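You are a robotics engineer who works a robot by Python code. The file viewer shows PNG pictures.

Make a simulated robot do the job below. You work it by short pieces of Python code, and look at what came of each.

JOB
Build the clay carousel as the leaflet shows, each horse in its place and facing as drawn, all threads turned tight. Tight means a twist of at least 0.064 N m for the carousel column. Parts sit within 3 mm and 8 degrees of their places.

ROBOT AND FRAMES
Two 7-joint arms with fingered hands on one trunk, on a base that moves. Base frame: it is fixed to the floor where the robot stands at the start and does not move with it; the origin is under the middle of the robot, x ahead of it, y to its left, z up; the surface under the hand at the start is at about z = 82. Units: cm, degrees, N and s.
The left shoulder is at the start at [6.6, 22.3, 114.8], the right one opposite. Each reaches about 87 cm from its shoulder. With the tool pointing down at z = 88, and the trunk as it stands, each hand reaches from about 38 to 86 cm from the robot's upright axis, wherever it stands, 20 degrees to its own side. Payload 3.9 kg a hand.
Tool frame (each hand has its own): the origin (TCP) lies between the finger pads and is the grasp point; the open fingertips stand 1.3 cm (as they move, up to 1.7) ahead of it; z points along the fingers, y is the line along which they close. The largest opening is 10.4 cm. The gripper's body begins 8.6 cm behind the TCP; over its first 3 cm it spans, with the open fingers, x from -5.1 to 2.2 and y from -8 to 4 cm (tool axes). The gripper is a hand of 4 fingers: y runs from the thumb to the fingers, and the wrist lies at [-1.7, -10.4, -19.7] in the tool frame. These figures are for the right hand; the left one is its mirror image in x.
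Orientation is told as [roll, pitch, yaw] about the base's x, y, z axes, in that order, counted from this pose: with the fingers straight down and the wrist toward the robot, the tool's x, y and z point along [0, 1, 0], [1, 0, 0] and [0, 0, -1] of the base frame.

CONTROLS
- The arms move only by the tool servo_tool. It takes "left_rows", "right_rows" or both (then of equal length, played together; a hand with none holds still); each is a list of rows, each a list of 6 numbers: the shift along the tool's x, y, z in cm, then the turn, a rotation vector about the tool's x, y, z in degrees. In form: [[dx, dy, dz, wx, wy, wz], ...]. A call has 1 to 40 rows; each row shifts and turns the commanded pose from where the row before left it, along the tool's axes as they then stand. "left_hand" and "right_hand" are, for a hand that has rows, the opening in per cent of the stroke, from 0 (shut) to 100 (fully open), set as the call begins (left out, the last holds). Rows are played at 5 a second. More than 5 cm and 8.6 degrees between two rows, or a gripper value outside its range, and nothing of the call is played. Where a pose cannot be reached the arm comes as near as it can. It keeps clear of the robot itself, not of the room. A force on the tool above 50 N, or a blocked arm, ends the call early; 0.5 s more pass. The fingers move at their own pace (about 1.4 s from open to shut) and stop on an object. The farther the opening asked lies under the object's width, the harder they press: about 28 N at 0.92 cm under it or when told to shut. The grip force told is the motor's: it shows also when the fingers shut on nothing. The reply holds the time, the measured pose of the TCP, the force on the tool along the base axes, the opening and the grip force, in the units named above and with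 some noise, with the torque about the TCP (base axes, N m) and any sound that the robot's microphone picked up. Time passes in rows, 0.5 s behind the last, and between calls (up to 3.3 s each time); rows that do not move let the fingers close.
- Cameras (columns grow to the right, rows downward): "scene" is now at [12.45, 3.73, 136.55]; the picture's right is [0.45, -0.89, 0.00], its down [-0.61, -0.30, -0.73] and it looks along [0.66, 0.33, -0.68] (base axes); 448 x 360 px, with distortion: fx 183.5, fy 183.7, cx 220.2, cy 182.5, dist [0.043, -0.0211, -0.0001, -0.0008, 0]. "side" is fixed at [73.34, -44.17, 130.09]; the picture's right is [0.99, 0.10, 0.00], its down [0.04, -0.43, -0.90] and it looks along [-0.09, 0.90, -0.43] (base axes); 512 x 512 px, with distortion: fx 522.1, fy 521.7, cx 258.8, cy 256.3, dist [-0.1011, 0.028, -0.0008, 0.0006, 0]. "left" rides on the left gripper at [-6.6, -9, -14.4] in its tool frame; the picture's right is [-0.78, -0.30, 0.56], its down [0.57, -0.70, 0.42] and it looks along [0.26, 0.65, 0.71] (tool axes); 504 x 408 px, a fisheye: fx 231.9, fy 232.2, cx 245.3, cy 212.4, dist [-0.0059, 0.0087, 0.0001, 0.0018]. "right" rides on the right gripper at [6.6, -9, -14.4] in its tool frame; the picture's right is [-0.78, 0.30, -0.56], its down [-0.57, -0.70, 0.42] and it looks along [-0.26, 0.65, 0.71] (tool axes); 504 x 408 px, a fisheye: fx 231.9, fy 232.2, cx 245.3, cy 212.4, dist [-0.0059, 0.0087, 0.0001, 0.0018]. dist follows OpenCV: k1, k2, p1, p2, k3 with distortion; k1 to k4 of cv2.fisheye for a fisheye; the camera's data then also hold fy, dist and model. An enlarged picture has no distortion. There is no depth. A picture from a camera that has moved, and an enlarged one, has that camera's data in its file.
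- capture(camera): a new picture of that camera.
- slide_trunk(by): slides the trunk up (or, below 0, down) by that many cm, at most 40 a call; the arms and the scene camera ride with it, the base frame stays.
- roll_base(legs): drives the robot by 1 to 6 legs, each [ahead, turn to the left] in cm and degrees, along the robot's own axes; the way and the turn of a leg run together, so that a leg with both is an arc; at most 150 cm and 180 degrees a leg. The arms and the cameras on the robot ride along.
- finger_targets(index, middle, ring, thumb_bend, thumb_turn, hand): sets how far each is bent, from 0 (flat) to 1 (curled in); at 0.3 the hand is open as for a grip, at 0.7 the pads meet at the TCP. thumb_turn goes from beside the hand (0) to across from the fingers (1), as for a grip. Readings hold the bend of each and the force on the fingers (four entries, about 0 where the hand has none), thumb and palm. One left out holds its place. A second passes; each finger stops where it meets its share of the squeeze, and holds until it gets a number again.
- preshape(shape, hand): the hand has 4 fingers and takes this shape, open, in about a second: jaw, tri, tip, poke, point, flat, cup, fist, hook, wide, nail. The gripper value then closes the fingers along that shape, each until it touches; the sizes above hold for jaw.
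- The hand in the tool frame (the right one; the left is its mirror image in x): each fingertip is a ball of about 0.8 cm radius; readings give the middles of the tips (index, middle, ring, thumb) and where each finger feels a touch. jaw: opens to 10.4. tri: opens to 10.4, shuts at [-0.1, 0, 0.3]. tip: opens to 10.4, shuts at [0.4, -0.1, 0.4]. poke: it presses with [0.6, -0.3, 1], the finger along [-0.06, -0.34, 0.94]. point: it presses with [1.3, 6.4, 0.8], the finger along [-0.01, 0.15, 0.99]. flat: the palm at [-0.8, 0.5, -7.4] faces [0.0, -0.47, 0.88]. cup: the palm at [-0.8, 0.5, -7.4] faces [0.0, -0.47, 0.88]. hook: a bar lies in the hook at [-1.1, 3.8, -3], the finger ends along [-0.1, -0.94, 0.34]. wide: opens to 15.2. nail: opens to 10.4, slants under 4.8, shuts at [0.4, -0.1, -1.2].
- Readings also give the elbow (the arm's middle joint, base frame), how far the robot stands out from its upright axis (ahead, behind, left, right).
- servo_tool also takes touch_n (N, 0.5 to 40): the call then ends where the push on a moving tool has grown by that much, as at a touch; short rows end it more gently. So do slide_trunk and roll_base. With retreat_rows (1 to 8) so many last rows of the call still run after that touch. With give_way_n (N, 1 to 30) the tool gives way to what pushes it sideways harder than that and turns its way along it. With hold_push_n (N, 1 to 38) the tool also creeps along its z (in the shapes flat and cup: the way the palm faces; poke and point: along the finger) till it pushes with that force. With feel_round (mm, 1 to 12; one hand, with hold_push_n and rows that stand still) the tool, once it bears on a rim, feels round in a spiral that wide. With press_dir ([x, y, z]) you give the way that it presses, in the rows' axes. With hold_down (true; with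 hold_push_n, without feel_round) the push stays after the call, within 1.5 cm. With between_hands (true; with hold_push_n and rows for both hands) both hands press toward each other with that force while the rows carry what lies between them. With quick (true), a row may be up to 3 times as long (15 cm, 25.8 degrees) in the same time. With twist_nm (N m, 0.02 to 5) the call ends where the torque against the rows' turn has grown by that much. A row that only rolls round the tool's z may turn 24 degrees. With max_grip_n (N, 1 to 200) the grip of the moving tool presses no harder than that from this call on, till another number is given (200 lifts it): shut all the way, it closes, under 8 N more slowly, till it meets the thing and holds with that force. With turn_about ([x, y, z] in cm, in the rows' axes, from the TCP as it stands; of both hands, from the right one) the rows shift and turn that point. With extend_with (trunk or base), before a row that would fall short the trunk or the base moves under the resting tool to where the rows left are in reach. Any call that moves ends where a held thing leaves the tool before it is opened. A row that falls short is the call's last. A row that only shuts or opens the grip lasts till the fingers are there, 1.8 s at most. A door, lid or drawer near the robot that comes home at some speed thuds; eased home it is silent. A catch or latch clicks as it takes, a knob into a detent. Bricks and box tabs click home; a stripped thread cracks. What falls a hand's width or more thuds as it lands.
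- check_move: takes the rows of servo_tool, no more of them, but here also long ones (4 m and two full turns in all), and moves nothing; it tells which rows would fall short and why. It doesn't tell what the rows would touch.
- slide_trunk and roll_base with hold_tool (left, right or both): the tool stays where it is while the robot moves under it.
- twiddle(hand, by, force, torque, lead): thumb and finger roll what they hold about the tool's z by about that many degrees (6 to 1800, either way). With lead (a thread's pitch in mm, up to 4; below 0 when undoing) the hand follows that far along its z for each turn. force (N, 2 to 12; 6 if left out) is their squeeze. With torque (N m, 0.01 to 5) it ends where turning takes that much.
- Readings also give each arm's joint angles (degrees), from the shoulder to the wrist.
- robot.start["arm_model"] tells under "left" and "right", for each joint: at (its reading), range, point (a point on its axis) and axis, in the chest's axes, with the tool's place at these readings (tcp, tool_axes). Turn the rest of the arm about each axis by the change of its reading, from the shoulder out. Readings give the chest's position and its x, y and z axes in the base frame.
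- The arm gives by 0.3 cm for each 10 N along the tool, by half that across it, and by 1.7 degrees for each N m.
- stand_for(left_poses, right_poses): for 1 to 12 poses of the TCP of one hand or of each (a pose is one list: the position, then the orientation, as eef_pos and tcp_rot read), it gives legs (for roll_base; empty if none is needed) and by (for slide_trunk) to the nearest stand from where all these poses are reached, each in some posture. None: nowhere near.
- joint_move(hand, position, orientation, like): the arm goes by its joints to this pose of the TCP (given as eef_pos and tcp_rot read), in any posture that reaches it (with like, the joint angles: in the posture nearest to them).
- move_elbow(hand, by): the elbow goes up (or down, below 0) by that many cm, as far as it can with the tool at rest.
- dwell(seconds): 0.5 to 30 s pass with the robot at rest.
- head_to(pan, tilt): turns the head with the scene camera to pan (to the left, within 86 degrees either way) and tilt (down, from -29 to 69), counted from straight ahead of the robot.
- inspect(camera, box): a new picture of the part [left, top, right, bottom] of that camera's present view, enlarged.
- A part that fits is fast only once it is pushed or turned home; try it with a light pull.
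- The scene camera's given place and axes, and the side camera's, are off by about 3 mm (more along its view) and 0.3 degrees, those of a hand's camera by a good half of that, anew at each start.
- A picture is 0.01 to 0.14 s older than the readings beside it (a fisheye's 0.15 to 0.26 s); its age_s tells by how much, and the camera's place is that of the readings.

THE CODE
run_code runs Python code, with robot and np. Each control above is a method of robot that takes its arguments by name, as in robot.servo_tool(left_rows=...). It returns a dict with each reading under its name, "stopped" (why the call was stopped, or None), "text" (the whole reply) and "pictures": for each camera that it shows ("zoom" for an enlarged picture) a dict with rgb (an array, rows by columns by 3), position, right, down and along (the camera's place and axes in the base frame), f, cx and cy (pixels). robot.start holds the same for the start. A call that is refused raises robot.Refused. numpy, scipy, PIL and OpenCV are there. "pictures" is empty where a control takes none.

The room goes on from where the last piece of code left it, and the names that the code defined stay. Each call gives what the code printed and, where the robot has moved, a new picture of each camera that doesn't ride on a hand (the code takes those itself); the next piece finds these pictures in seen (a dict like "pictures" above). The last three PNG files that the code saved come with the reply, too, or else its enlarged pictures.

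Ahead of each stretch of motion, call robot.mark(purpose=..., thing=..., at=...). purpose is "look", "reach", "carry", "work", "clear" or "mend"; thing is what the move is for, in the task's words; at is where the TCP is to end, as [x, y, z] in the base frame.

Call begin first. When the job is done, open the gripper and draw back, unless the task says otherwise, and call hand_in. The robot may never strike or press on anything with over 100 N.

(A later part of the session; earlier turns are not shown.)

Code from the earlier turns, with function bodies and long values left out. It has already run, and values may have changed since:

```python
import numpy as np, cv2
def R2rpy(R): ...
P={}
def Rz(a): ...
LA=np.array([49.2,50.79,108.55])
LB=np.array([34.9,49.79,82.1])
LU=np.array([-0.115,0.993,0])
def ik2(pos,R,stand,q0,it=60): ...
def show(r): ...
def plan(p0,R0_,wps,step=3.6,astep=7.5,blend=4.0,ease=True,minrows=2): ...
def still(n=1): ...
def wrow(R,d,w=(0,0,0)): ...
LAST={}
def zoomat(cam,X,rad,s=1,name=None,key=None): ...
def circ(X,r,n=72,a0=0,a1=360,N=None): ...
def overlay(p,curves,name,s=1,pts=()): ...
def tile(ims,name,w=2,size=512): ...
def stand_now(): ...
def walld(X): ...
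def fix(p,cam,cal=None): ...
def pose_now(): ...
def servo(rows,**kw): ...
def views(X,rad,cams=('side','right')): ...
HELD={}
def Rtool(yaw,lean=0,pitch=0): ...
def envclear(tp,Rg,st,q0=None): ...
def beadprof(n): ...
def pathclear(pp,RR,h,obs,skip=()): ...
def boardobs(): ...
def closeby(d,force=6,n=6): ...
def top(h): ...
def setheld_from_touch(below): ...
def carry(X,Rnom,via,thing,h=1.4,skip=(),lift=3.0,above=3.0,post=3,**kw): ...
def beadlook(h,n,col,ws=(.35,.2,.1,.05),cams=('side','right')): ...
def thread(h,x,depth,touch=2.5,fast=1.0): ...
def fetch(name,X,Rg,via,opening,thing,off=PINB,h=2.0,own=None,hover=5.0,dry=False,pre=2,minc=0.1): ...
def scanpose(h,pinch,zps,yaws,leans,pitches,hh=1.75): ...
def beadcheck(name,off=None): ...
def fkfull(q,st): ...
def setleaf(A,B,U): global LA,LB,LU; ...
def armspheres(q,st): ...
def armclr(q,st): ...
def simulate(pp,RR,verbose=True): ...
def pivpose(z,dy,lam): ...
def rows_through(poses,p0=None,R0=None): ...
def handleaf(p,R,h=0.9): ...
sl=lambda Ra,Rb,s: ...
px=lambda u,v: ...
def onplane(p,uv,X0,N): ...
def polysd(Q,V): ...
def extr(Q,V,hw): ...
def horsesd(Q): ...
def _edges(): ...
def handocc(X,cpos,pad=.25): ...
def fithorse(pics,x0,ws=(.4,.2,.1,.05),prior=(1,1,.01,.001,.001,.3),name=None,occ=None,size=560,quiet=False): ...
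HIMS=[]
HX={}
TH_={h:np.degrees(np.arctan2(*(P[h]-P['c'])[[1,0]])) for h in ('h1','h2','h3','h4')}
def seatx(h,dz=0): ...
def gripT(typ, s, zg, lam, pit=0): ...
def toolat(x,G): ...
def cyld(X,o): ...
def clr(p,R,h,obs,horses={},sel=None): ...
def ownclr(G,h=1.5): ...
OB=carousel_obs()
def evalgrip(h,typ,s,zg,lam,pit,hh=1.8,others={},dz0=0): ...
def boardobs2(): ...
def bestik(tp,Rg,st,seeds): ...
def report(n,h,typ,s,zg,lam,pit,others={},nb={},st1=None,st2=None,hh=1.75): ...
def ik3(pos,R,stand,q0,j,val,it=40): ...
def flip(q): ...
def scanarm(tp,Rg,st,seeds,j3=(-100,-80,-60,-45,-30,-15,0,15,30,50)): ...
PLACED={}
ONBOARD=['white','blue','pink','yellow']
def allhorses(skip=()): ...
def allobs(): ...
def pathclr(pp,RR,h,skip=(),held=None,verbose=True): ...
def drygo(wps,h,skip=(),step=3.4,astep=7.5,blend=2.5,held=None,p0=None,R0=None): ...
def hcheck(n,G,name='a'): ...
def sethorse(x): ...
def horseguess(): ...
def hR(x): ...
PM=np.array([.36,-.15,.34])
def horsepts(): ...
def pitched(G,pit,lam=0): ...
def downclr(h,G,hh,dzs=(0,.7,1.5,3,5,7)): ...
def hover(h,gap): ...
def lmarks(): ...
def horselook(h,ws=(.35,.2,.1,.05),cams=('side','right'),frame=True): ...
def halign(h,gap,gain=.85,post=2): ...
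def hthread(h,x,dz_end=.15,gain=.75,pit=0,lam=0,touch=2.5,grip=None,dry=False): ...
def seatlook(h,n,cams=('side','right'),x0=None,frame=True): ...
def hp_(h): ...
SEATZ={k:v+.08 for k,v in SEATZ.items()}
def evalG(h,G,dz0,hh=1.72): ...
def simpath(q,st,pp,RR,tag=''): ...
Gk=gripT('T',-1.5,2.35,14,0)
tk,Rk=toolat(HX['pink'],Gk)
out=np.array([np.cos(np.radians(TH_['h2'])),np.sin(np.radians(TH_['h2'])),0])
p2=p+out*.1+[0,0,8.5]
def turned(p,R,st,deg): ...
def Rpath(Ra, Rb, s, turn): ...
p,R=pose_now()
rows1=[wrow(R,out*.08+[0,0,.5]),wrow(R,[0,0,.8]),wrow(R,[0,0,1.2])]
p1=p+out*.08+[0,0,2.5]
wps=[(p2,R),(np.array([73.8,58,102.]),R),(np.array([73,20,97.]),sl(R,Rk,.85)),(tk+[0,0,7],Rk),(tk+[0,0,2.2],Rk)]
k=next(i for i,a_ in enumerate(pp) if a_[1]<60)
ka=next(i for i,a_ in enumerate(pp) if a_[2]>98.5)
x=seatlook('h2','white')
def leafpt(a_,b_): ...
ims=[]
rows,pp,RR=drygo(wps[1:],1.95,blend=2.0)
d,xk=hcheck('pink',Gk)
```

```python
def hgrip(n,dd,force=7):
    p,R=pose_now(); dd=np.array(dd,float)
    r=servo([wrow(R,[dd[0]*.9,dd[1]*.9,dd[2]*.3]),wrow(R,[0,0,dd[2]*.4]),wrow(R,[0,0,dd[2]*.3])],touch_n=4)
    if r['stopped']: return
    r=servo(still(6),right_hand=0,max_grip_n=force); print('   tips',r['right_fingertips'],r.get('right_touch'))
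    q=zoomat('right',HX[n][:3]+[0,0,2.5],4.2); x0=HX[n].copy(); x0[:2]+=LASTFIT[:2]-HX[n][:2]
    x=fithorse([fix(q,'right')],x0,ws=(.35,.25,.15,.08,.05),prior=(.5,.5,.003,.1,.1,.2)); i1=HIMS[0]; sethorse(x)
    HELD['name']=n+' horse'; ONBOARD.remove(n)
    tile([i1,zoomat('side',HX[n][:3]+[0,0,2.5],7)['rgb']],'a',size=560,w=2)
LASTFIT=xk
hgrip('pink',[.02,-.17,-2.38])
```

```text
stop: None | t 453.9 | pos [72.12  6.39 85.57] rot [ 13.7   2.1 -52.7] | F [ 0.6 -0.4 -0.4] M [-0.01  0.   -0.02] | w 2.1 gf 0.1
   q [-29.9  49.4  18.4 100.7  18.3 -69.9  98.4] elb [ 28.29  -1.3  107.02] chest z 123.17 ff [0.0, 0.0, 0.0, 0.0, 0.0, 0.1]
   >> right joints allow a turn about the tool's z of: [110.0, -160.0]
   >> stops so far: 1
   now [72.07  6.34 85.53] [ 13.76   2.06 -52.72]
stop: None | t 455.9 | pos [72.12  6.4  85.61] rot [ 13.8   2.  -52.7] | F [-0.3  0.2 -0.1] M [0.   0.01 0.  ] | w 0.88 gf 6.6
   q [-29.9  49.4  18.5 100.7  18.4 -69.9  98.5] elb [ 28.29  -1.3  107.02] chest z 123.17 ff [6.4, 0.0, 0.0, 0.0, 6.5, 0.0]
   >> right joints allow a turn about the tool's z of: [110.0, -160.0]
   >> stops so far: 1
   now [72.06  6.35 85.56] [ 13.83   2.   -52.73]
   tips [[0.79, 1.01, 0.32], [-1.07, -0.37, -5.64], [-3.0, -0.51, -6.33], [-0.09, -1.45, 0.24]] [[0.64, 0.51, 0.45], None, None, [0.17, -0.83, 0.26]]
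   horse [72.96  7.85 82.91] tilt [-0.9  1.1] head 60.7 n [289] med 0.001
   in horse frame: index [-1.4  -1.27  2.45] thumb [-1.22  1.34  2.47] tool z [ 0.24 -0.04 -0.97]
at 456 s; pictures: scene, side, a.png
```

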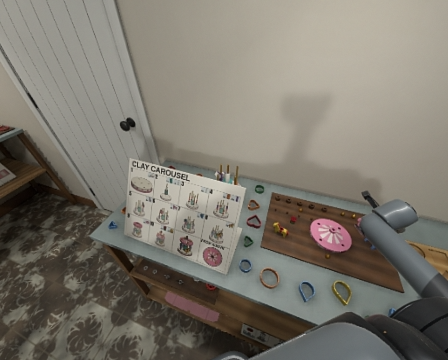

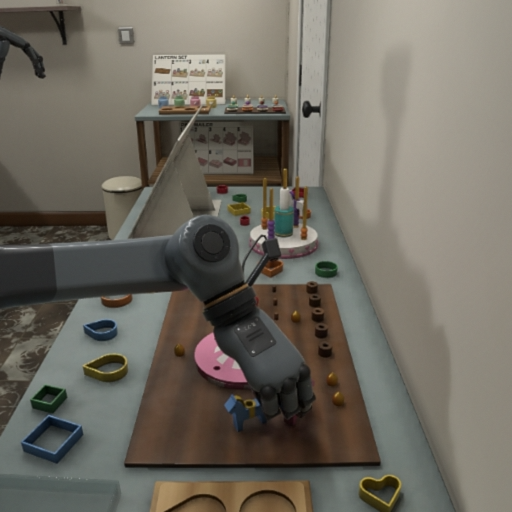

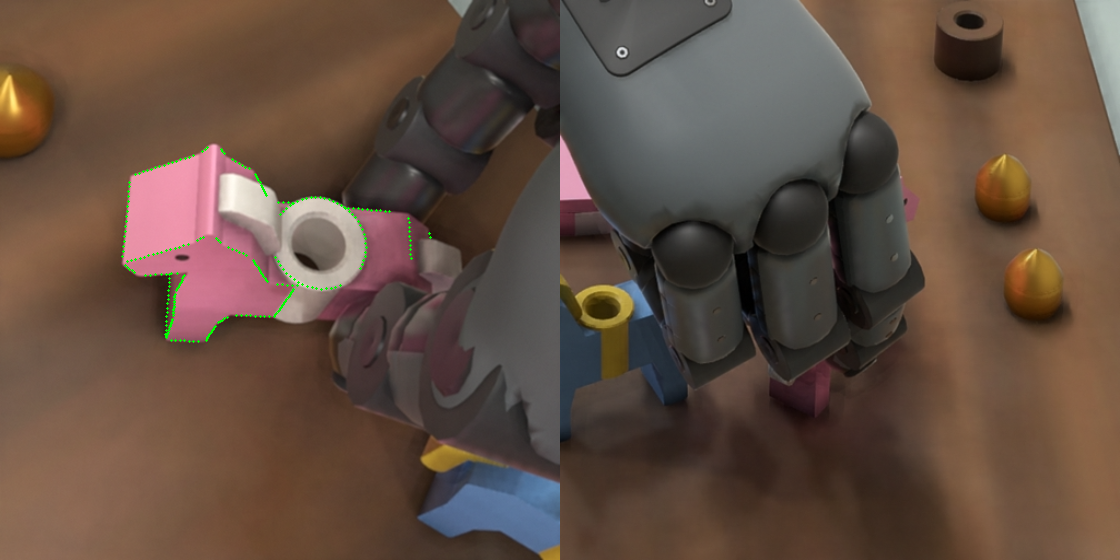

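```python
Gm=HELD['G']; st=stand_now(); qk=np.array(LAST['r']['right_joint angles']); p,R=pose_now()
for pit in (0,12,17,22): print(pit); downclr('h1',pitched(Gm,pit),1.3,(0,.8,1.6,2.4,3.5,6)); downclr('h1',pitched(Gm,pit),1.72,(0,.8,1.6,2.4,3.5,6))
th,Rh_=toolat(hover('h1',.6),Gm)
for deg,up in ((28,0),(28,6),(28,10),(34,6),(34,10),(40,10)):
    pl=p+[-1,0,15-up]; _,pp,RR=plan(p,R,[(pl,R)]); q=qk
    for a_,b_ in zip(pp,RR): q,_,_=ik2(a_,b_,st,q,8)
    pa,Ra,st2=turned(pl+[0,0,up],R,(*st[:3],st[3]+up),deg); turn=(R2rpy(Rh_)[2]-R2rpy(Ra)[2])%360; print(deg,up,pa,round(turn),armclr(q,st2))
    wps=[(pa*.6+np.array([66,52,104])*.4,Rpath(Ra,Rh_,.33,turn)),(np.array([65,55,104.]),Rpath(Ra,Rh_,.66,turn)),(th+[0,0,5.5],Rh_),(th,Rh_)]
    _,pp,RR=plan(pa,Ra,wps,3.4,7.5,2.0); q=simpath(q,st2,pp,RR,'carry %d rows'%len(pp))
    t2,R2=toolat(seatx('h1',2.5),Gm); t3,R3=toolat(seatx('h1'),pitched(Gm,17)); _,pp,RR=plan(th,Rh_,[(t2,R2),(t3,R3)],1,3); q=simpath(q,st2,pp,RR,'down')
```

```text
0
    0.0: -0.53 white | 0.8: -0.27 white | 1.6: 0.27 white | 2.4: 0.44 h1 | 3.5: 0.44 h1 | 6.0: 0.44 h1
    0.0: -0.53 white | 0.8: -0.56 white | 1.6: -0.17 white | 2.4: 0.36 white | 3.5: 0.63 h1 | 6.0: 0.63 h1
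12
    0.0: 0.13 white | 0.8: 0.41 h1 | 1.6: 0.41 h1 | 2.4: 0.41 h1 | 3.5: 0.41 h1 | 6.0: 0.41 h1
    0.0: 0.13 white | 0.8: 0.02 white | 1.6: 0.43 white | 2.4: 0.59 h1 | 3.5: 0.59 h1 | 6.0: 0.59 h1
17
    0.0: 0.39 h1 | 0.8: 0.39 h1 | 1.6: 0.39 h1 | 2.4: 0.39 h1 | 3.5: 0.39 h1 | 6.0: 0.39 h1
    0.0: 0.40 white | 0.8: 0.29 white | 1.6: 0.54 h1 | 2.4: 0.54 h1 | 3.5: 0.54 h1 | 6.0: 0.56 h1
22
    0.0: 0.28 h1 | 0.8: 0.28 h1 | 1.6: 0.28 h1 | 2.4: 0.28 h1 | 3.5: 0.28 h1 | 6.0: 0.30 h1
    0.0: 0.37 h1 | 0.8: 0.37 h1 | 1.6: 0.37 h1 | 2.4: 0.37 h1 | 3.5: 0.37 h1 | 6.0: 0.42 h1
28 0 [ 75.33  42.83 100.56] 152 (np.float64(9.861568772028539), 'cap', np.float64(14.770482485533222))
   carry 25 rows leaf 6.1 elbow wall 3.5 margin 17 err 0.00 [ 33  68 -12  63 102 -95 -56] elb [ 52.  38. 116.]
   down leaf 3.3 fore wall 3.6 margin 20 err 0.00 [ 30  63 -23  68  86 -85 -52] elb [ 51.  39. 113.]
28 6 [ 75.33  42.83 100.56] 152 (np.float64(9.868522634588087), 'cap', np.float64(14.770482138891563))
   carry 25 rows leaf 7.7 elbow wall 3.6 margin 21 err 0.00 [ 32  64 -15  58 100 -91 -61] elb [ 51.  39. 120.]
   down leaf 3.9 fore wall 3.6 margin 24 err 0.00 [ 31  58 -26  60  84 -80 -57] elb [ 49.  40. 117.]
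28 10 [ 75.33  42.83 100.56] 152 (np.float64(9.885981751937972), 'cap', np.float64(14.770480713557951))
   carry 25 rows leaf 9.2 elbow wall 3.6 margin 19 err 0.00 [ 32  61 -17  53  99 -88 -66] elb [ 50.  40. 123.]
   down leaf 4.8 fore wall 3.7 margin 27 err 0.00 [ 33  54 -29  51  83 -76 -62] elb [ 48.  42. 120.]
34 6 [ 73.9   50.64 100.56] 146 (np.float64(7.333638107432712), 'fore', np.float64(15.420504396053378))
   carry 24 rows leaf 7.3 fore wall 3.6 margin 18 err 0.00 [ 18  70  -6  63 104 -89 -62] elb [ 51.  39. 121.]
   down leaf 4.6 fore wall 3.6 margin 26 err 0.00 [ 20  65 -19  65  87 -78 -57] elb [ 50.  40. 118.]
34 10 [ 73.9   50.64 100.56] 146 (np.float64(7.302905057911534), 'cap', np.float64(15.420464310442092))
   carry 24 rows leaf 7.3 cap wall 3.6 margin 15 err 0.00 [ 20  67 -10  58 103 -87 -66] elb [ 51.  40. 124.]
   down leaf 5.4 fore wall 3.7 margin 28 err 0.00 [ 22  60 -23  58  86 -75 -61] elb [ 49.  42. 121.]
40 10 [ 71.67  58.27 100.56] 140 (np.float64(5.2578845258227345), 'fore', np.float64(16.517775471381267))
   carry 24 rows leaf 5.3 fore wall 3.6 margin 11 err 0.00 [  6  72  -1  61 108 -85 -67] elb [ 51.  40. 125.]
   down leaf 6.1 fore wall 3.7 margin 30 err 0.00 [ 10  66 -15  62  90 -73 -60] elb [ 49.  42. 121.]
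at 456 s; pictures: none, as the robot has not moved
```

```python
p,R=pose_now(); pl=p+[-.5,0,5]
pa,Ra,st2=turned(pl+[0,0,10],R,(*st[:3],st[3]+10),30)
for dg in (0,10,20,30):
    a_,b_,s_=turned(pl+[0,0,10],R,(*st[:3],st[3]+10),dg); print(dg,a_,min(clr(a_,b_,1.3,allobs(),allhorses()).values()),min(walld(a_+b_@h_[:3])[0] for h_ in hp_(1.3)))
robot.mark(purpose='carry',thing='pink horse',at=list(map(float,th)))
r=servo([wrow(R,[0,0,.8]),wrow(R,[0,0,1.4]),wrow(R,[-.2,0,1.6]),wrow(R,[-.3,0,1.2])])
r=robot.slide_trunk(by=10); LAST['r']=r; show(r)
r=robot.roll_base(legs=[[0,30]]); LAST['r']=r; show(r); print(r['robot x, y, heading'],r['right_fingertips'],r.get('right_touch'))
print(pose_now()[0],stand_now())
```

```text
0 [ 71.56   6.35 100.56] 12.900355741921505 16.741475832352926
10 [ 75.13  19.17 100.56] 15.148276578862154 11.270495388508884
20 [ 76.41  32.43 100.56] 15.036601613869776 8.085902609820057
30 [ 75.38  45.7  100.56] 14.291112926505491 7.284459736385167
stop: None | t 457.2 | pos [71.52  6.29 90.46] rot [ 13.8   2.  -52.7] | F [-0.1  0.1  0. ] M [0.   0.01 0.  ] | w 0.86 gf 7.0
   q [-33.   51.4  24.5 107.3  22.6 -75.8  96.8] elb [ 28.13  -2.38 108.88] chest z 123.03 ff [6.5, 0.1, 0.0, 0.0, 6.5, 0.1]
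   >> right joints allow a turn about the tool's z of: [90.0, -70.0]
   >> stops so far: 1
   now [71.51  6.29 90.46] [ 13.8    2.01 -52.79]
stop: None | t 458.9 | pos [ 71.43   6.35 100.22] rot [ 13.9   2.1 -52.8] | F [-0.5 -0.3  0. ] M [-0.01  0.   -0.02] | w 0.86 gf 7.4
   q [-33.2  51.6  24.3 107.3  22.7 -75.6  97.1] elb [ 28.4   -2.51 118.56] chest z 133.0 ff [6.5, 0.1, 0.0, 0.0, 6.5, 0.1]
   >> stops so far: 1
stop: None | t 461.1 | pos [ 75.1   45.64 100.37] rot [ 13.8   1.9 -22.8] | F [ 0.   0.3 -0.6] M [-0.01  0.04  0.  ] | w 0.96 gf 7.0
   q [-33.2  51.5  24.4 107.4  22.6 -75.7  97. ] elb [ 41.97  16.04 118.51] chest z 133.0 ff [6.8, 0.0, 0.0, 0.1, 6.7, 0.0]
   >> stops so far: 1
[-0.07, 33.14, 74.1] [[0.79, 1.01, 0.32], [-1.14, -0.25, -5.79], [-3.03, -0.44, -6.42], [-0.04, -1.41, 0.38]] [[0.61, 0.68, 0.39], None, None, [0.19, -0.82, 0.29]]
[ 75.01  45.67 100.34] (0.05, 32.88, np.float64(74.19863027443785), 18.269999999999996)
at 461 s; pictures: scene, side
```

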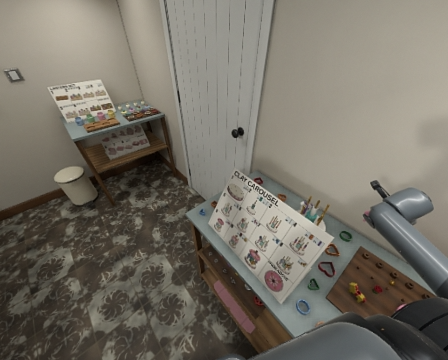

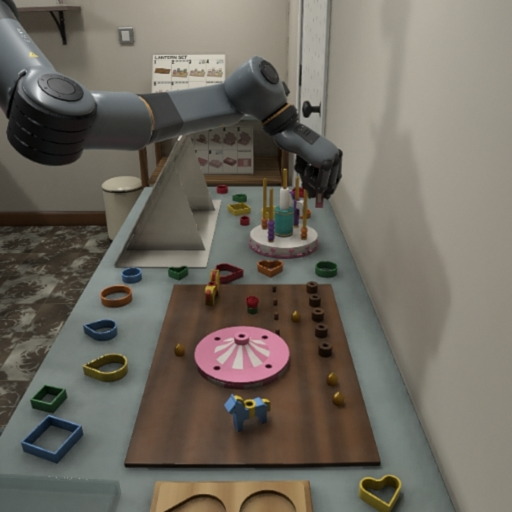

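```python
pa,Ra=pose_now(); st=stand_now(); turn=(R2rpy(Rh_)[2]-R2rpy(Ra)[2])%360
th,Rh_=toolat(hover('h1',.7),Gm)
wps=[(np.array([72,49,103.]),Rpath(Ra,Rh_,.33,turn)),(np.array([66,55,104.]),Rpath(Ra,Rh_,.66,turn)),(th+[-.5,-1,5.5],Rh_),(th+[0,0,2.5],Rh_),(th,Rh_)]
rows,pp,RR=drygo(wps,1.3,held=horsepts(),astep=8,blend=1.8)
assert simulate(pp,RR,False)>2.5
r=servo(rows+still(3)); print(r['right_fingertips'],r.get('right_touch'),armclr(r['right_joint angles'],stand_now()))
x=horselook('h1')
```

```text
hand clearance {'h1': 1.19, 'pin': 2.04, 'col': 3.52} held {'h1': 0.77, 'pin': 3.03, 'col': 3.71}
   sim: leaflet arm 8.6 (cap) hand 12.3 wall 3.7 margin 20 [ 28.  63. -14.  55.  99. -89. -65.] elb [ 50.  40. 123.]
   23 rows; every row is in reach
stop: None | t 466.4 | pos [64.7  68.   98.42] rot [ 13.9   3.2 127.2] | F [-0.5  1.7 -0.2] M [ 0.    0.01 -0.03] | w 0.96 gf 7.0
   q [ 29.1  60.8 -11.1  53.   95.8 -90.4 -66.4] elb [ 49.95  40.38 122.48] chest z 133.11 ff [6.8, 0.0, 0.0, 0.1, 6.7, 0.0]
   >> right joints allow a turn about the tool's z of: [200.0, -10.0]
   >> stops so far: 1
   now [64.71 68.03 98.39] [ 13.85   3.25 127.17]
[[0.79, 1.01, 0.32], [-1.14, -0.25, -5.79], [-3.03, -0.44, -6.42], [-0.04, -1.41, 0.38]] [[0.65, 0.48, 0.46], None, None, [0.19, -0.76, 0.33]] (np.float64(8.33386596222088), 'elbow', np.float64(3.313089075344604))
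   frame2 [-0.1   0.06 -0.09  0.12 -0.03 -0.12] n [56, 65, 98, 45, 259, 62] med 0.01
   horse [63.72 66.38 95.72] tilt [-1.8 -0.7] head -122.9 n [369, 295] med 0.011
   in horse frame: index [-1.47 -1.2   2.47] thumb [-1.39  1.36  2.3 ] tool z [ 0.27 -0.05 -0.96]
   belly-poletop [ 0.13 -0.03  0.65] heading error -3.5
at 466 s; pictures: scene, side, a.png
```

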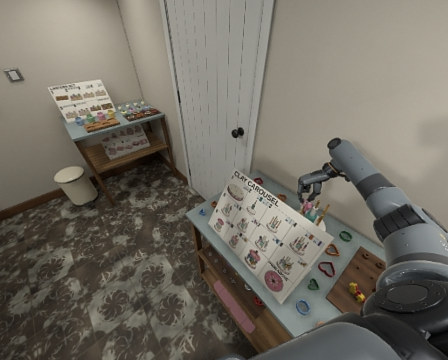

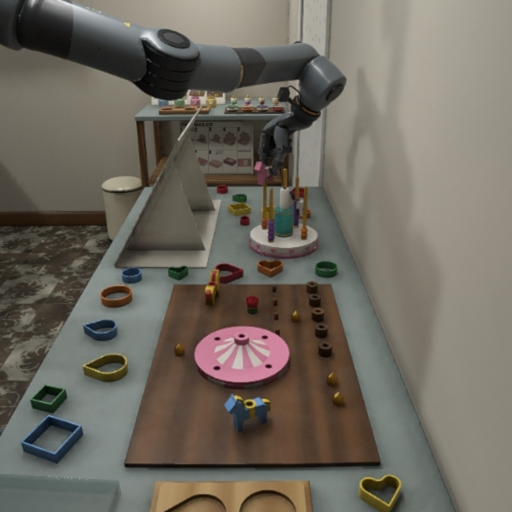

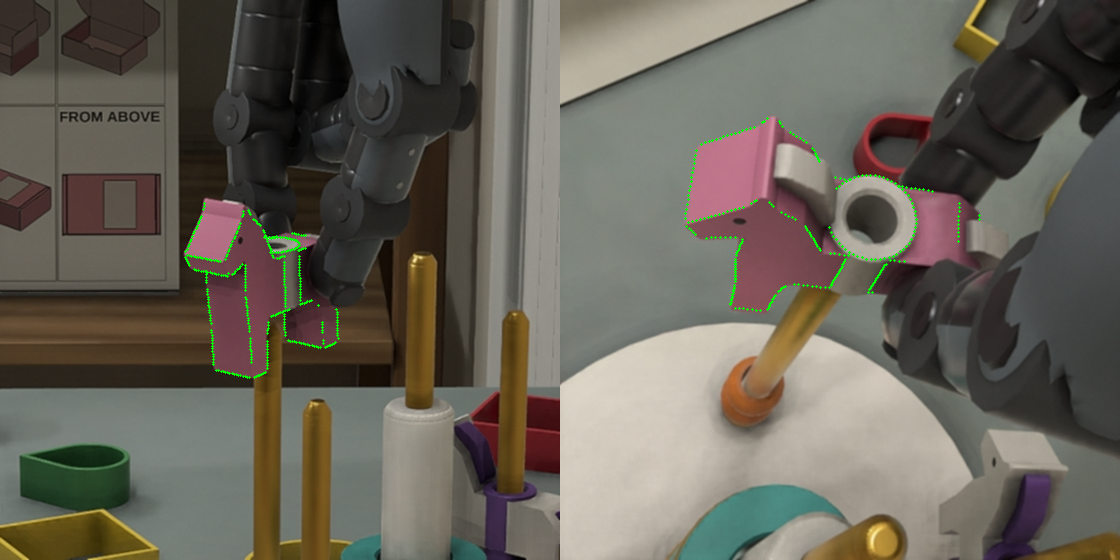

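```python
def modG(G,pit,lam=0,dl=0):
    Gp=pitched(G,pit,lam); m=Gp[0]+Gp[1]@PM; Rr=Rz(dl); return m+Rr@(Gp[0]-m),Rr@Gp[1]
def evalG2(h,G,dz0,bias,hh=1.72):
    w={}; obs={k:v for k,v in allobs().items() if k in OB or k.startswith('bead')}
    for dz in (dz0,dz0+.6,dz0+1.2,dz0+2,dz0+3.5,dz0+6):
        xs=seatx(h,dz); xs[5]+=np.radians(bias)
        for k,v in clr(*toolat(xs,G),hh,obs,dict(PLACED)).items(): w[k]=min(w.get(k,9),v)
    own=w.pop(h); k=min(w,key=w.get); return round(float(w[k]),2),k,round(float(own),2)
Gm=HELD['G']
for dz0 in (0,1.2,2.2):
  for dl in (0,6):
    out=[]
    for pit in (0,8,14,20):
        b=max(((*evalG2('h1',modG(Gm,pit,lam,dl),dz0,3),lam) for lam in (-8,-4,0)),key=lambda o:min(o[0],o[2]+.3)); out.append((pit,)+b)
    print(dz0,dl,out)
```

```text
0 0 [(0, -0.16, 'white', 0.85, 0), (8, 0.22, 'white', 0.83, 0), (14, 0.49, 'white', 0.8, 0), (20, 0.77, 'drum', 0.74, 0)]
0 6 [(0, 0.16, 'drum', 0.97, 0), (8, 0.41, 'drum', 0.94, 0), (14, 0.62, 'drum', 0.91, 0), (20, 0.79, 'drum', 0.68, -4)]
1.2 0 [(0, 0.07, 'col', 0.84, -8), (8, 0.49, 'drum', 0.83, -8), (14, 0.7, 'white', 0.8, -4), (20, 0.88, 'drum', 0.61, -4)]
1.2 6 [(0, 0.27, 'drum', 0.96, -4), (8, 0.65, 'white', 0.94, 0), (14, 0.84, 'drum', 0.91, 0), (20, 0.96, 'drum', 0.84, 0)]
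2.2 0 [(0, 0.46, 'col', 0.85, -4), (8, 0.76, 'drum', 0.83, 0), (14, 0.85, 'drum', 0.8, -4), (20, 0.92, 'drum', 0.74, 0)]
2.2 6 [(0, 0.69, 'drum', 0.97, 0), (8, 0.83, 'drum', 0.94, 0), (14, 0.91, 'drum', 0.91, 0), (20, 0.97, 'drum', 0.84, 0)]
at 466 s; pictures: none, as the robot has not moved
```

```python
def halign(h,gap,gain=.7,post=2,bias=0):
    p,R=pose_now(); xs=hover(h,gap); xs[5]+=np.radians(bias); tp,Rt=toolat(xs,HELD['G'])
    b=horseguess(); b=b[:3]+hR(b)@[0,0,1.57]; tp[:2]+=(1-gain)*(b-top(h))[:2]
    rows,pp,RR=plan(p,R,[(tp,Rt)],step=1.0,astep=3); return servo(rows+still(post))
r=halign('h1',.25,bias=3)
x=horselook('h1',ws=(.2,.1,.05))
```

```text
stop: None | t 467.9 | pos [64.33 68.04 98.04] rot [ 15.7   2.8 133.7] | F [0.2 0.2 0. ] M [ 0.    0.02 -0.01] | w 0.96 gf 7.1
   q [ 36.4  57.9 -14.4  43.1  94.  -95.9 -74.5] elb [ 49.    43.54 123.52] chest z 133.11 ff [6.8, 0.0, 0.1, 0.1, 6.8, 0.0]
   >> right joints allow a turn about the tool's z of: [210.0, 0.0]
   >> stops so far: 1
   now [64.35 68.07 98.05] [ 15.66   2.71 133.72]
   frame2 [-0.11  0.01  0.02  0.02  0.06 -0.05] n [61, 64, 93, 57, 254, 52] med 0.012
   horse [63.43 66.36 95.4 ] tilt [-0.2 -0.1] head -116.6 n [353, 295] med 0.012
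   in horse frame: index [-1.45 -1.18  2.48] thumb [-1.37  1.37  2.31] tool z [ 0.27 -0.05 -0.96]
   belly-poletop [-0.12 -0.03  0.33] heading error 2.8
at 468 s; pictures: scene, side, a.png
```

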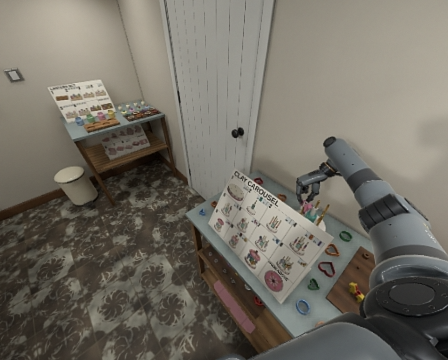

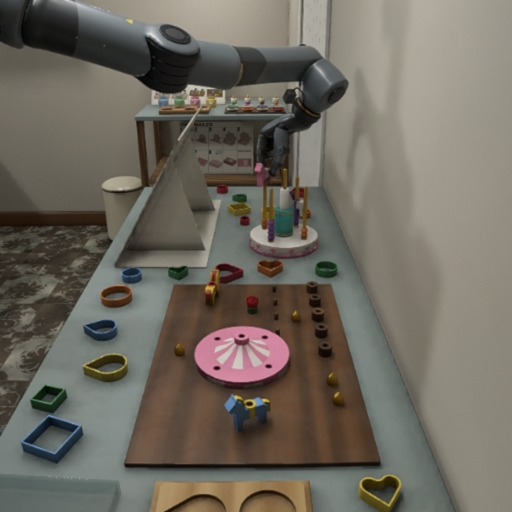

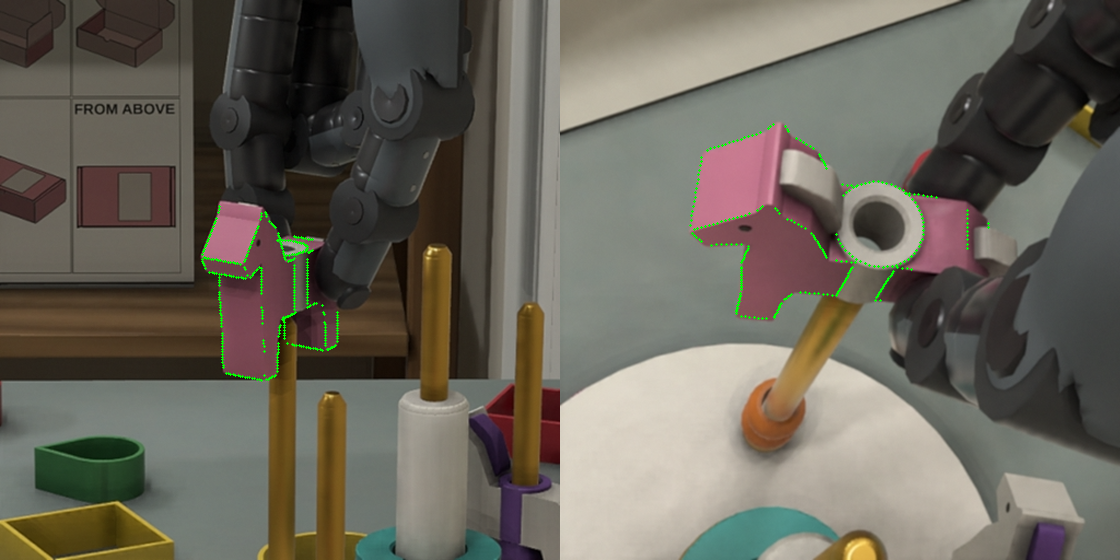

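```python
for kw in (dict(dz_end=3.0),dict(dz_end=3.0,pit=6),dict(dz_end=.1,pit=16)):
    try: print(kw); hthread('h1',x,dry=True,**kw)
    except AssertionError as e: print(str(e)[:400])
st=stand_now(); q=np.array(LAST['r']['right_joint angles'])
for dn in (0,4,7):
    s2=(*st[:3],st[3]-dn); ps=[]
    for dz,pit in ((9,0),(7,0),(5,0),(3,0),(2,8),(1,16),(0,16)):
        xs=seatx('h1',dz); xs[5]+=np.radians(3); ps.append(toolat(xs,modG(HELD['G'],pit)))
    q1=simpath(q,s2,[a_ for a_,_ in ps[:4]],[b_ for _,b_ in ps[:4]],'trunk -%d'%dn); simpath(q1,s2,[a_ for a_,_ in ps[4:]],[b_ for _,b_ in ps[4:]],'   pitched')
```

```text
{'dz_end': 3.0}
   hand clearance {'h1': 0.62, 'col': 1.12, 'drum': 1.23} held {}
   sim: leaflet arm 6.7 (elbow) hand 14.3 wall 2.6 margin 18 [ 45.  50. -20.  22.  91. -92. -87.] elb [ 46.  52. 125.]
right hand would fall short: row 11, 13 (row 11: the arm is stretched; short by 0.8 cm and 0.0 degrees; the last pose is in reach with the trunk moved by -5.0 cm; with extend_with the robot looks for a place from which the rows are in reach)
right fingertips at the last pose, as now bent (base frame): [[63.1, 68.1, 91.1], [66.2, 69.8, 96.5], [67.8, 71.1, 96.7], [65.3, 66.9, 91.1]]
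{'dz_end': 3.0, 'pit': 6}
   hand clearance {'h1': 0.61, 'drum': 1.29, 'col': 1.52} held {}
   sim: leaflet arm 5.6 (elbow) hand 14.3 wall 2.6 margin 19 [ 39.  52. -20.  34.  88. -88. -80.] elb [ 48.  46. 122.]
{'dz_end': 0.1, 'pit': 16}
   hand clearance {'h1': 0.58, 'beadh1': 0.67, 'white': 0.74} held {}
   sim: leaflet arm 4.6 (fore) hand 13.8 wall 2.6 margin 19 [ 34.  52. -24.  45.  81. -82. -71.] elb [ 47.  44. 120.]
   trunk -0 leaf 6.9 elbow wall 2.5 margin 13 err 1.27 [ 49  49 -21  15  89 -92 -91] elb [ 48.  46. 122.]
      pitched leaf 7.3 fore wall 4.9 margin 1 err 11.97 [ 59  39 -25   3  74 -79 -94] elb [ 42.  56. 126.]
   trunk -4 leaf 3.1 elbow wall 2.4 margin 17 err 0.00 [ 42  54 -17  32  91 -95 -81] elb [ 48.  46. 119.]
      pitched leaf 3.1 fore wall 4.7 margin 25 err 0.00 [ 32  56 -22  54  83 -85 -67] elb [ 49.  42. 117.]
   trunk -7 leaf 1.4 elbow wall 2.4 margin 15 err 0.00 [ 37  58 -14  42  94 -97 -75] elb [ 49.  44. 117.]
      pitched leaf 2.4 elbow wall 4.6 margin 23 err 0.00 [ 30  59 -20  59  84 -88 -63] elb [ 49.  41. 115.]
at 468 s; pictures: scene, side
```

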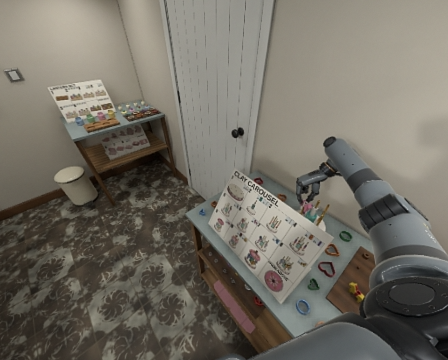

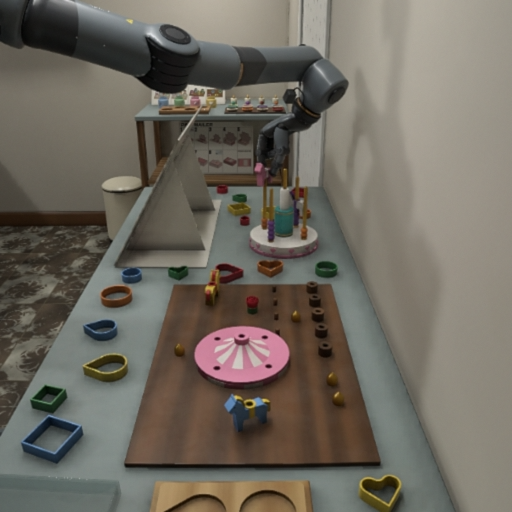

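```python
r=hthread('h1',x,dz_end=7.3,gain=.6,touch=3.5)
x=horselook('h1',ws=(.25,.15,.08)); print(x[2]-SEATZ['h1'])
```

```text
hand clearance {'h1': 0.6, 'pin': 1.67, 'col': 2.25} held {}
   sim: leaflet arm 6.8 (elbow) hand 14.3 wall 2.6 margin 19 [ 40.  55. -16.  35.  92. -95. -79.] elb [ 49.  45. 123.]
stop: None | t 470.2 | pos [64.23 67.91 95.44] rot [ 15.7   2.8 133.7] | F [ 0.3 -0.5 -0.4] M [-0.01 -0.01  0.02] | w 1.06 gf 7.6
   q [ 39.3  54.9 -16.   35.8  91.9 -94.6 -79. ] elb [ 48.51  45.46 122.8 ] chest z 133.11 ff [6.5, 0.0, 0.0, 0.0, 6.5, 0.0]
   >> right joints allow a turn about the tool's z of: [200.0, 0.0]
   >> stops so far: 1
   now [64.32 68.04 95.5 ] [ 15.67   2.75 133.67]
   tips [[0.79, 1.01, 0.32], [-1.14, -0.25, -5.79], [-3.03, -0.44, -6.42], [-0.1, -1.49, 0.15]] [[0.58, 0.48, 0.36], None, None, [0.15, -0.86, 0.31]]
   frame2 [-0.18 -0.01 -0.03  0.1   0.05 -0.12] n [67, 67, 103, 52, 225, 62] med 0.013
   horse [63.55 66.39 92.94] tilt [-0.8 -0.4] head -113.1 n [342, 280] med 0.011
   in horse frame: index [-1.43 -1.19  2.43] thumb [-1.28  1.47  2.45] tool z [ 0.28 -0.07 -0.96]
   belly-poletop [-0.01 -0.01 -2.13] heading error 6.3
7.259656310590941
at 470 s; pictures: scene, side, a.png
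```

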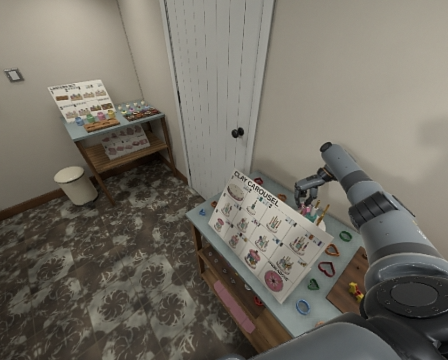

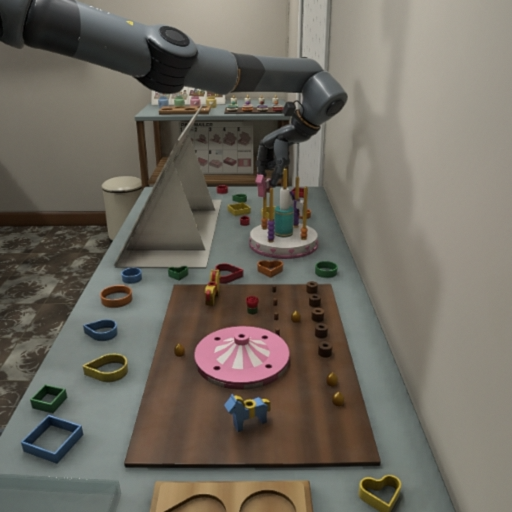

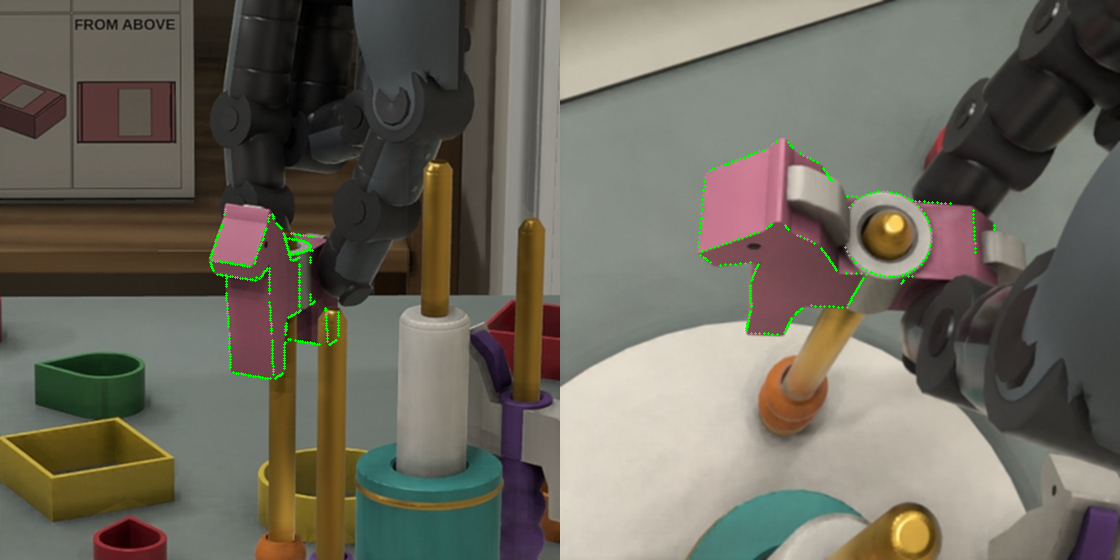

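```python
def hdown(h,drop,pit,shift=(0,0),lam=0,dyaw=0,step=.6,touch=3,grip=None,dry=False,front=1.0):
    p,R=pose_now(); G=HELD['G']; Rh=R@G[1].T; m=p+R@PM; n=max(2,int(np.ceil(max(drop/step,abs(pit)/2.2,abs(lam)/2.5)))); poses=[]
    for i in range(n):
        s=(i+1)/n; f=min(1,s*front); Gp=modG(G,pit*f,lam*f,dyaw*f); R1=Rh@Gp[1]
        poses.append((m+np.r_[np.array(shift)*min(1,2*s),-drop*s]-R1@PM,R1))
    pp=[p]+[a_ for a_,_ in poses]; RR=[R]+[b_ for _,b_ in poses]; pathclr(pp,RR,1.3); cl=simulate(pp,RR)
    rows=rows_through(poses,p,R); t=robot.check_move(right_rows=rows)['text']; assert 'every row is in reach' in t,t
    if dry: return
    assert cl>1.2
    robot.mark(purpose='carry',thing=HELD['name'],at=list(map(float,pp[-1])))
    kw={} if grip is None else dict(max_grip_n=grip,right_hand=0)
    r=servo(rows+still(2),touch_n=touch,**kw); print('   tips',r['right_fingertips'],r.get('right_touch'),r.get('right_mean force'))
    p2,R2=pose_now(); xs=seatx(h); xs[2]=(p+R@HELD['th'])[2]+(p2+R2@PM-m)[2]; xs[5]=np.arctan2(Rh[1,0],Rh[0,0]); sethorse(xs)
    return r
radial=lambda h:np.array([np.cos(np.radians(TH_[h])),np.sin(np.radians(TH_[h]))])
r=hdown('h1',4.7,12,shift=-.05*radial('h1'),grip=3.5,front=1.2)
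x=horselook('h1',ws=(.3,.2,.12,.06)); print(x[2]-SEATZ['h1'])
```

```text
hand clearance {'h1': 0.49, 'drum': 1.23, 'pin': 1.55} held {}
   sim: leaflet arm 5.5 (elbow) hand 14.7 wall 2.8 margin 21 [ 33.  54. -20.  46.  85. -85. -72.] elb [ 48.  44. 121.]
stop: stopped in row 6 (right hand): the force on the tool changed by as much as was asked; the commanded pose now lies on the row's line, as far along as the tool got | t 472.1 | pos [64.27 67.85 93.01] rot [ 13.   10.5 133.4] | F [ 0.3  2.5 -1.7] M [0.03 0.03 0.  ] | w 0.9 gf 3.1
   q [ 34.   55.1 -18.1  45.8  87.4 -88.8 -73. ] elb [ 48.52  43.67 121.44] chest z 133.1 ff [3.9, 0.0, 0.0, 0.1, 3.4, 0.0]
   >> right joints allow a turn about the tool's z of: [190.0, -10.0]
   >> stops so far: 1
   >> stopped in row 6 (right hand): the force on the tool changed by as much as was asked; the commanded pose now lies on the row's line, as far along as the tool got
   now [64.33 67.94 93.03] [ 13.11  10.54 133.39]
   tips [[0.83, 1.14, 0.36], [-1.15, -0.32, -5.49], [-2.99, -0.59, -6.07], [0.01, -1.49, 0.31]] [[0.56, 0.65, 0.49], None, None, [0.29, -0.82, 0.27]] None
   in horse frame: index [-1.36 -1.23  2.21] thumb [-1.06  1.48  2.55] tool z [ 0.28  0.07 -0.96]
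   frame2 [-0.1   0.03 -0.02 -0.    0.27  0.02] n [54, 70, 157, 50, 254, 66] med 0.013
   horse [63.68 66.34 90.36] tilt [-4.1  0.8] head -119.8 n [362, 303] med 0.015
   in horse frame: index [-1.28 -1.34  2.37] thumb [-1.3   1.41  2.53] tool z [ 0.29  0.04 -0.96]
   belly-poletop [ 0.03 -0.03 -4.71] heading error -0.4
4.68046995798332
at 472 s; pictures: scene, side, a.png
```

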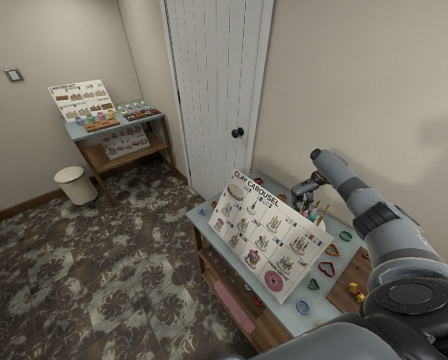

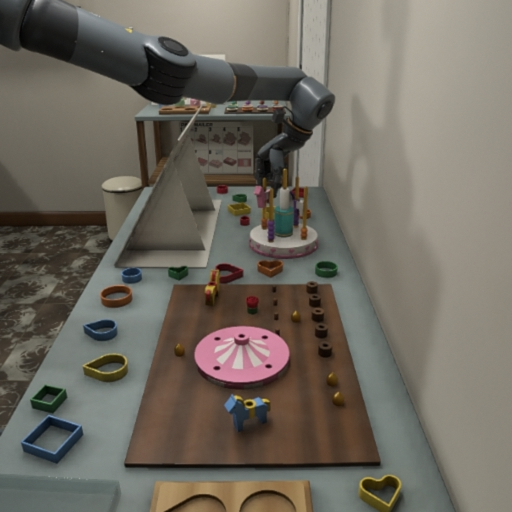

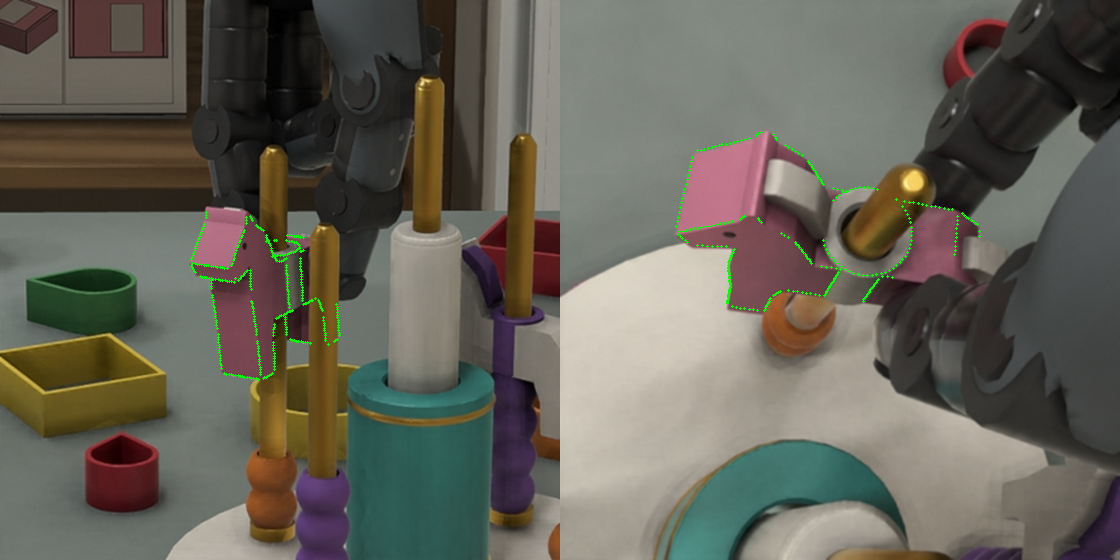

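```python
r=robot.dwell(seconds=0.6); LAST['r']=r; print(r['right_mean force'] if 'right_mean force' in r else r['right_contact_force'],r['right_moment'],r['right_fingertips'],r['right_finger forces'])
vs=views(P['c']+[0,0,7],9,('side','right'))
tile([overlay(v,[P[h]+np.linspace(0,11.97,13)[:,None]*[0,0,1] for h in ('h1','h2','h3','h4')]+[P['c']+np.linspace(6,14.9,10)[:,None]*[0,0,1],circ(P['c'],8.0,60)],None) for v in vs],'a',size=800,w=2)
print({k:round(float(v),2) for k,v in clr(*pose_now(),1.3,OB,PLACED).items()})
```

```text
[0.77, 1.85, -1.16] [0.01, 0.01, 0.02] [[0.83, 1.14, 0.36], [-1.15, -0.32, -5.49], [-2.99, -0.59, -6.07], [0.01, -1.49, 0.31]] [3.7, 0.0, 0.0, 0.1, 3.7, 0.0]
{'h1': 0.47, 'h2': 2.94, 'h3': 6.91, 'h4': 6.11, 'col': 1.71, 'pin': 1.91, 'drum': 2.22, 'white': 2.85}
at 473 s; pictures: scene, side, a.png
```

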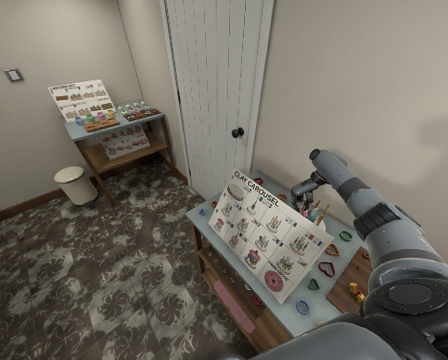

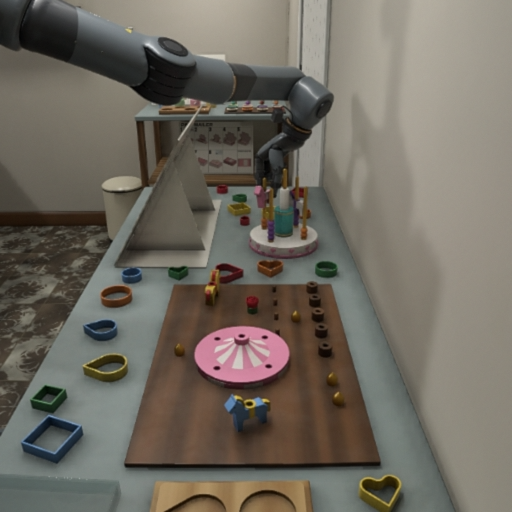

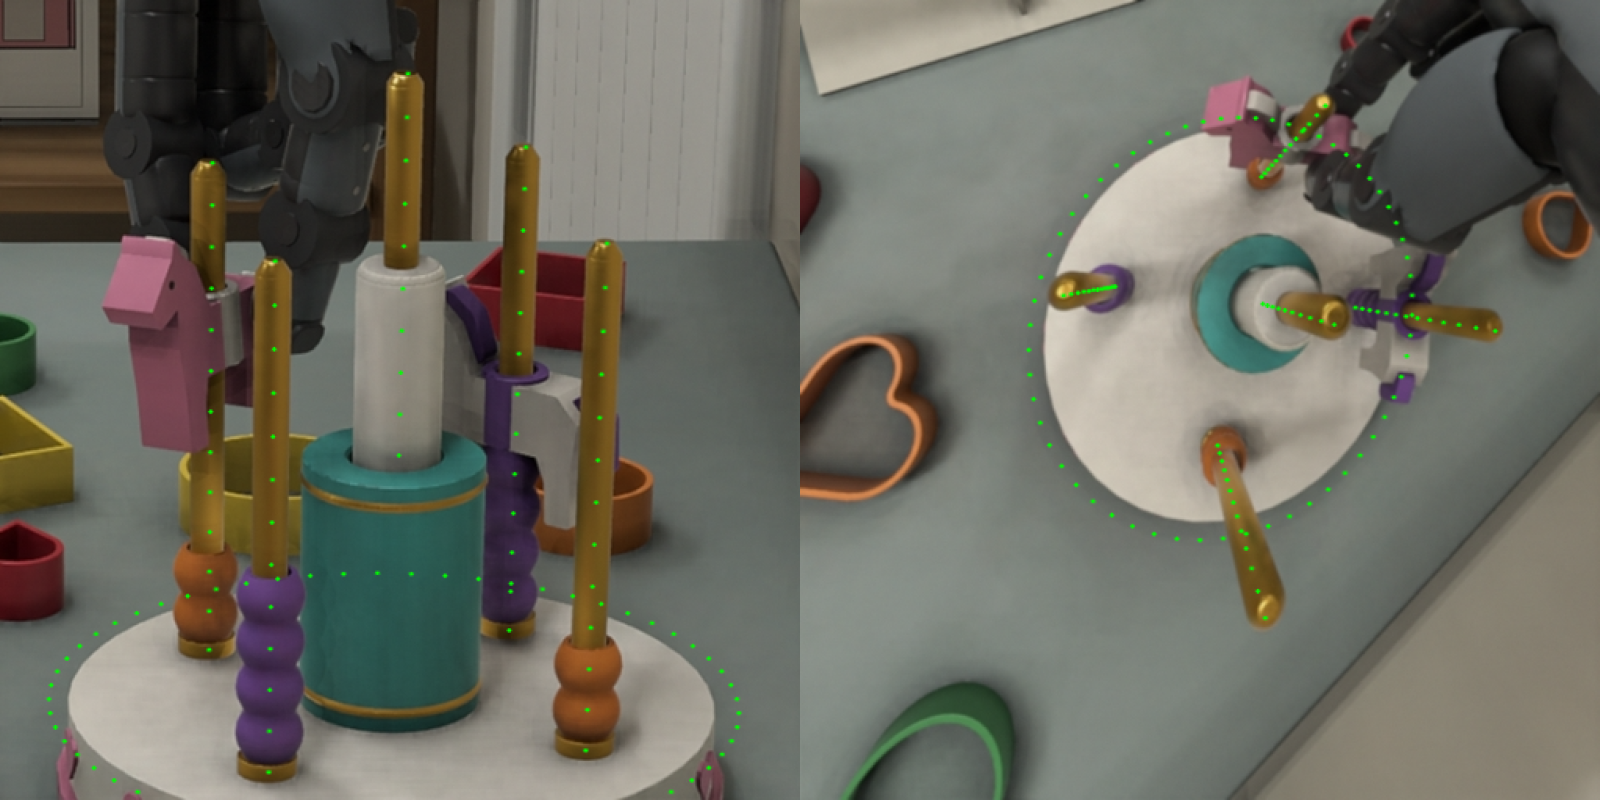

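```python
r=hdown('h1',3.7,8.5,shift=np.array([.07,.14])+.03*radial('h1'),front=1.3)
x=horselook('h1',ws=(.3,.2,.12,.06)); print(x[2]-SEATZ['h1'])
print({k:round(float(v),2) for k,v in clr(*pose_now(),1.3,OB,PLACED).items()})
```

```text
hand clearance {'h1': 0.47, 'white': 1.1, 'beadh1': 1.2} held {}
   sim: leaflet arm 4.8 (fore) hand 14.5 wall 5.2 margin 27 [ 32.  53. -23.  50.  80. -82. -68.] elb [ 48.  43. 120.]
stop: stopped in row 4 (right hand): the force on the tool changed by as much as was asked; the commanded pose now lies on the row's line, as far along as the tool got | t 474.1 | pos [64.37 68.1  91.77] rot [ 11.4  15.  133. ] | F [-0.9 -0.9  0.5] M [-0.02  0.03 -0.02] | w 0.82 gf 3.4
   q [ 32.8  54.7 -20.   49.   83.8 -86.1 -70. ] elb [ 48.1   43.14 120.64] chest z 133.1 ff [3.3, 0.0, 0.1, 0.0, 3.2, 0.1]
   >> right joints allow a turn about the tool's z of: [190.0, -10.0]
   >> stops so far: 1
   >> stopped in row 4 (right hand): the force on the tool changed by as much as was asked; the commanded pose now lies on the row's line, as far along as the tool got
   now [64.37 68.07 91.85] [ 11.5   14.98 133.03]
   tips [[0.83, 1.14, 0.36], [-1.06, -0.35, -5.24], [-3.04, -0.61, -5.96], [0.01, -1.49, 0.31]] [[0.6, 0.58, 0.48], None, None, [0.35, -0.96, 0.16]] None
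   in horse frame: index [-1.34 -1.38  2.19] thumb [-1.35  1.32  2.76] tool z [ 0.27  0.18 -0.95]
   frame2 [ 0.01  0.06  0.02 -0.14  0.38  0.22] n [38, 53, 141, 48, 259, 52] med 0.017
   horse [63.68 66.28 89.28] tilt [-3.3  2.8] head -120.6 n [362, 263] med 0.015
   in horse frame: index [-1.4  -1.35  2.25] thumb [-1.43  1.38  2.61] tool z [ 0.25  0.11 -0.96]
   belly-poletop [ 0.05 -0.03 -5.79] heading error -1.2
3.599582536889443
{'h1': 0.69, 'h2': 2.67, 'h3': 7.1, 'h4': 6.36, 'col': 1.9, 'pin': 2.3, 'drum': 1.57, 'white': 2.27}
at 474 s; pictures: scene, side, a.png
```

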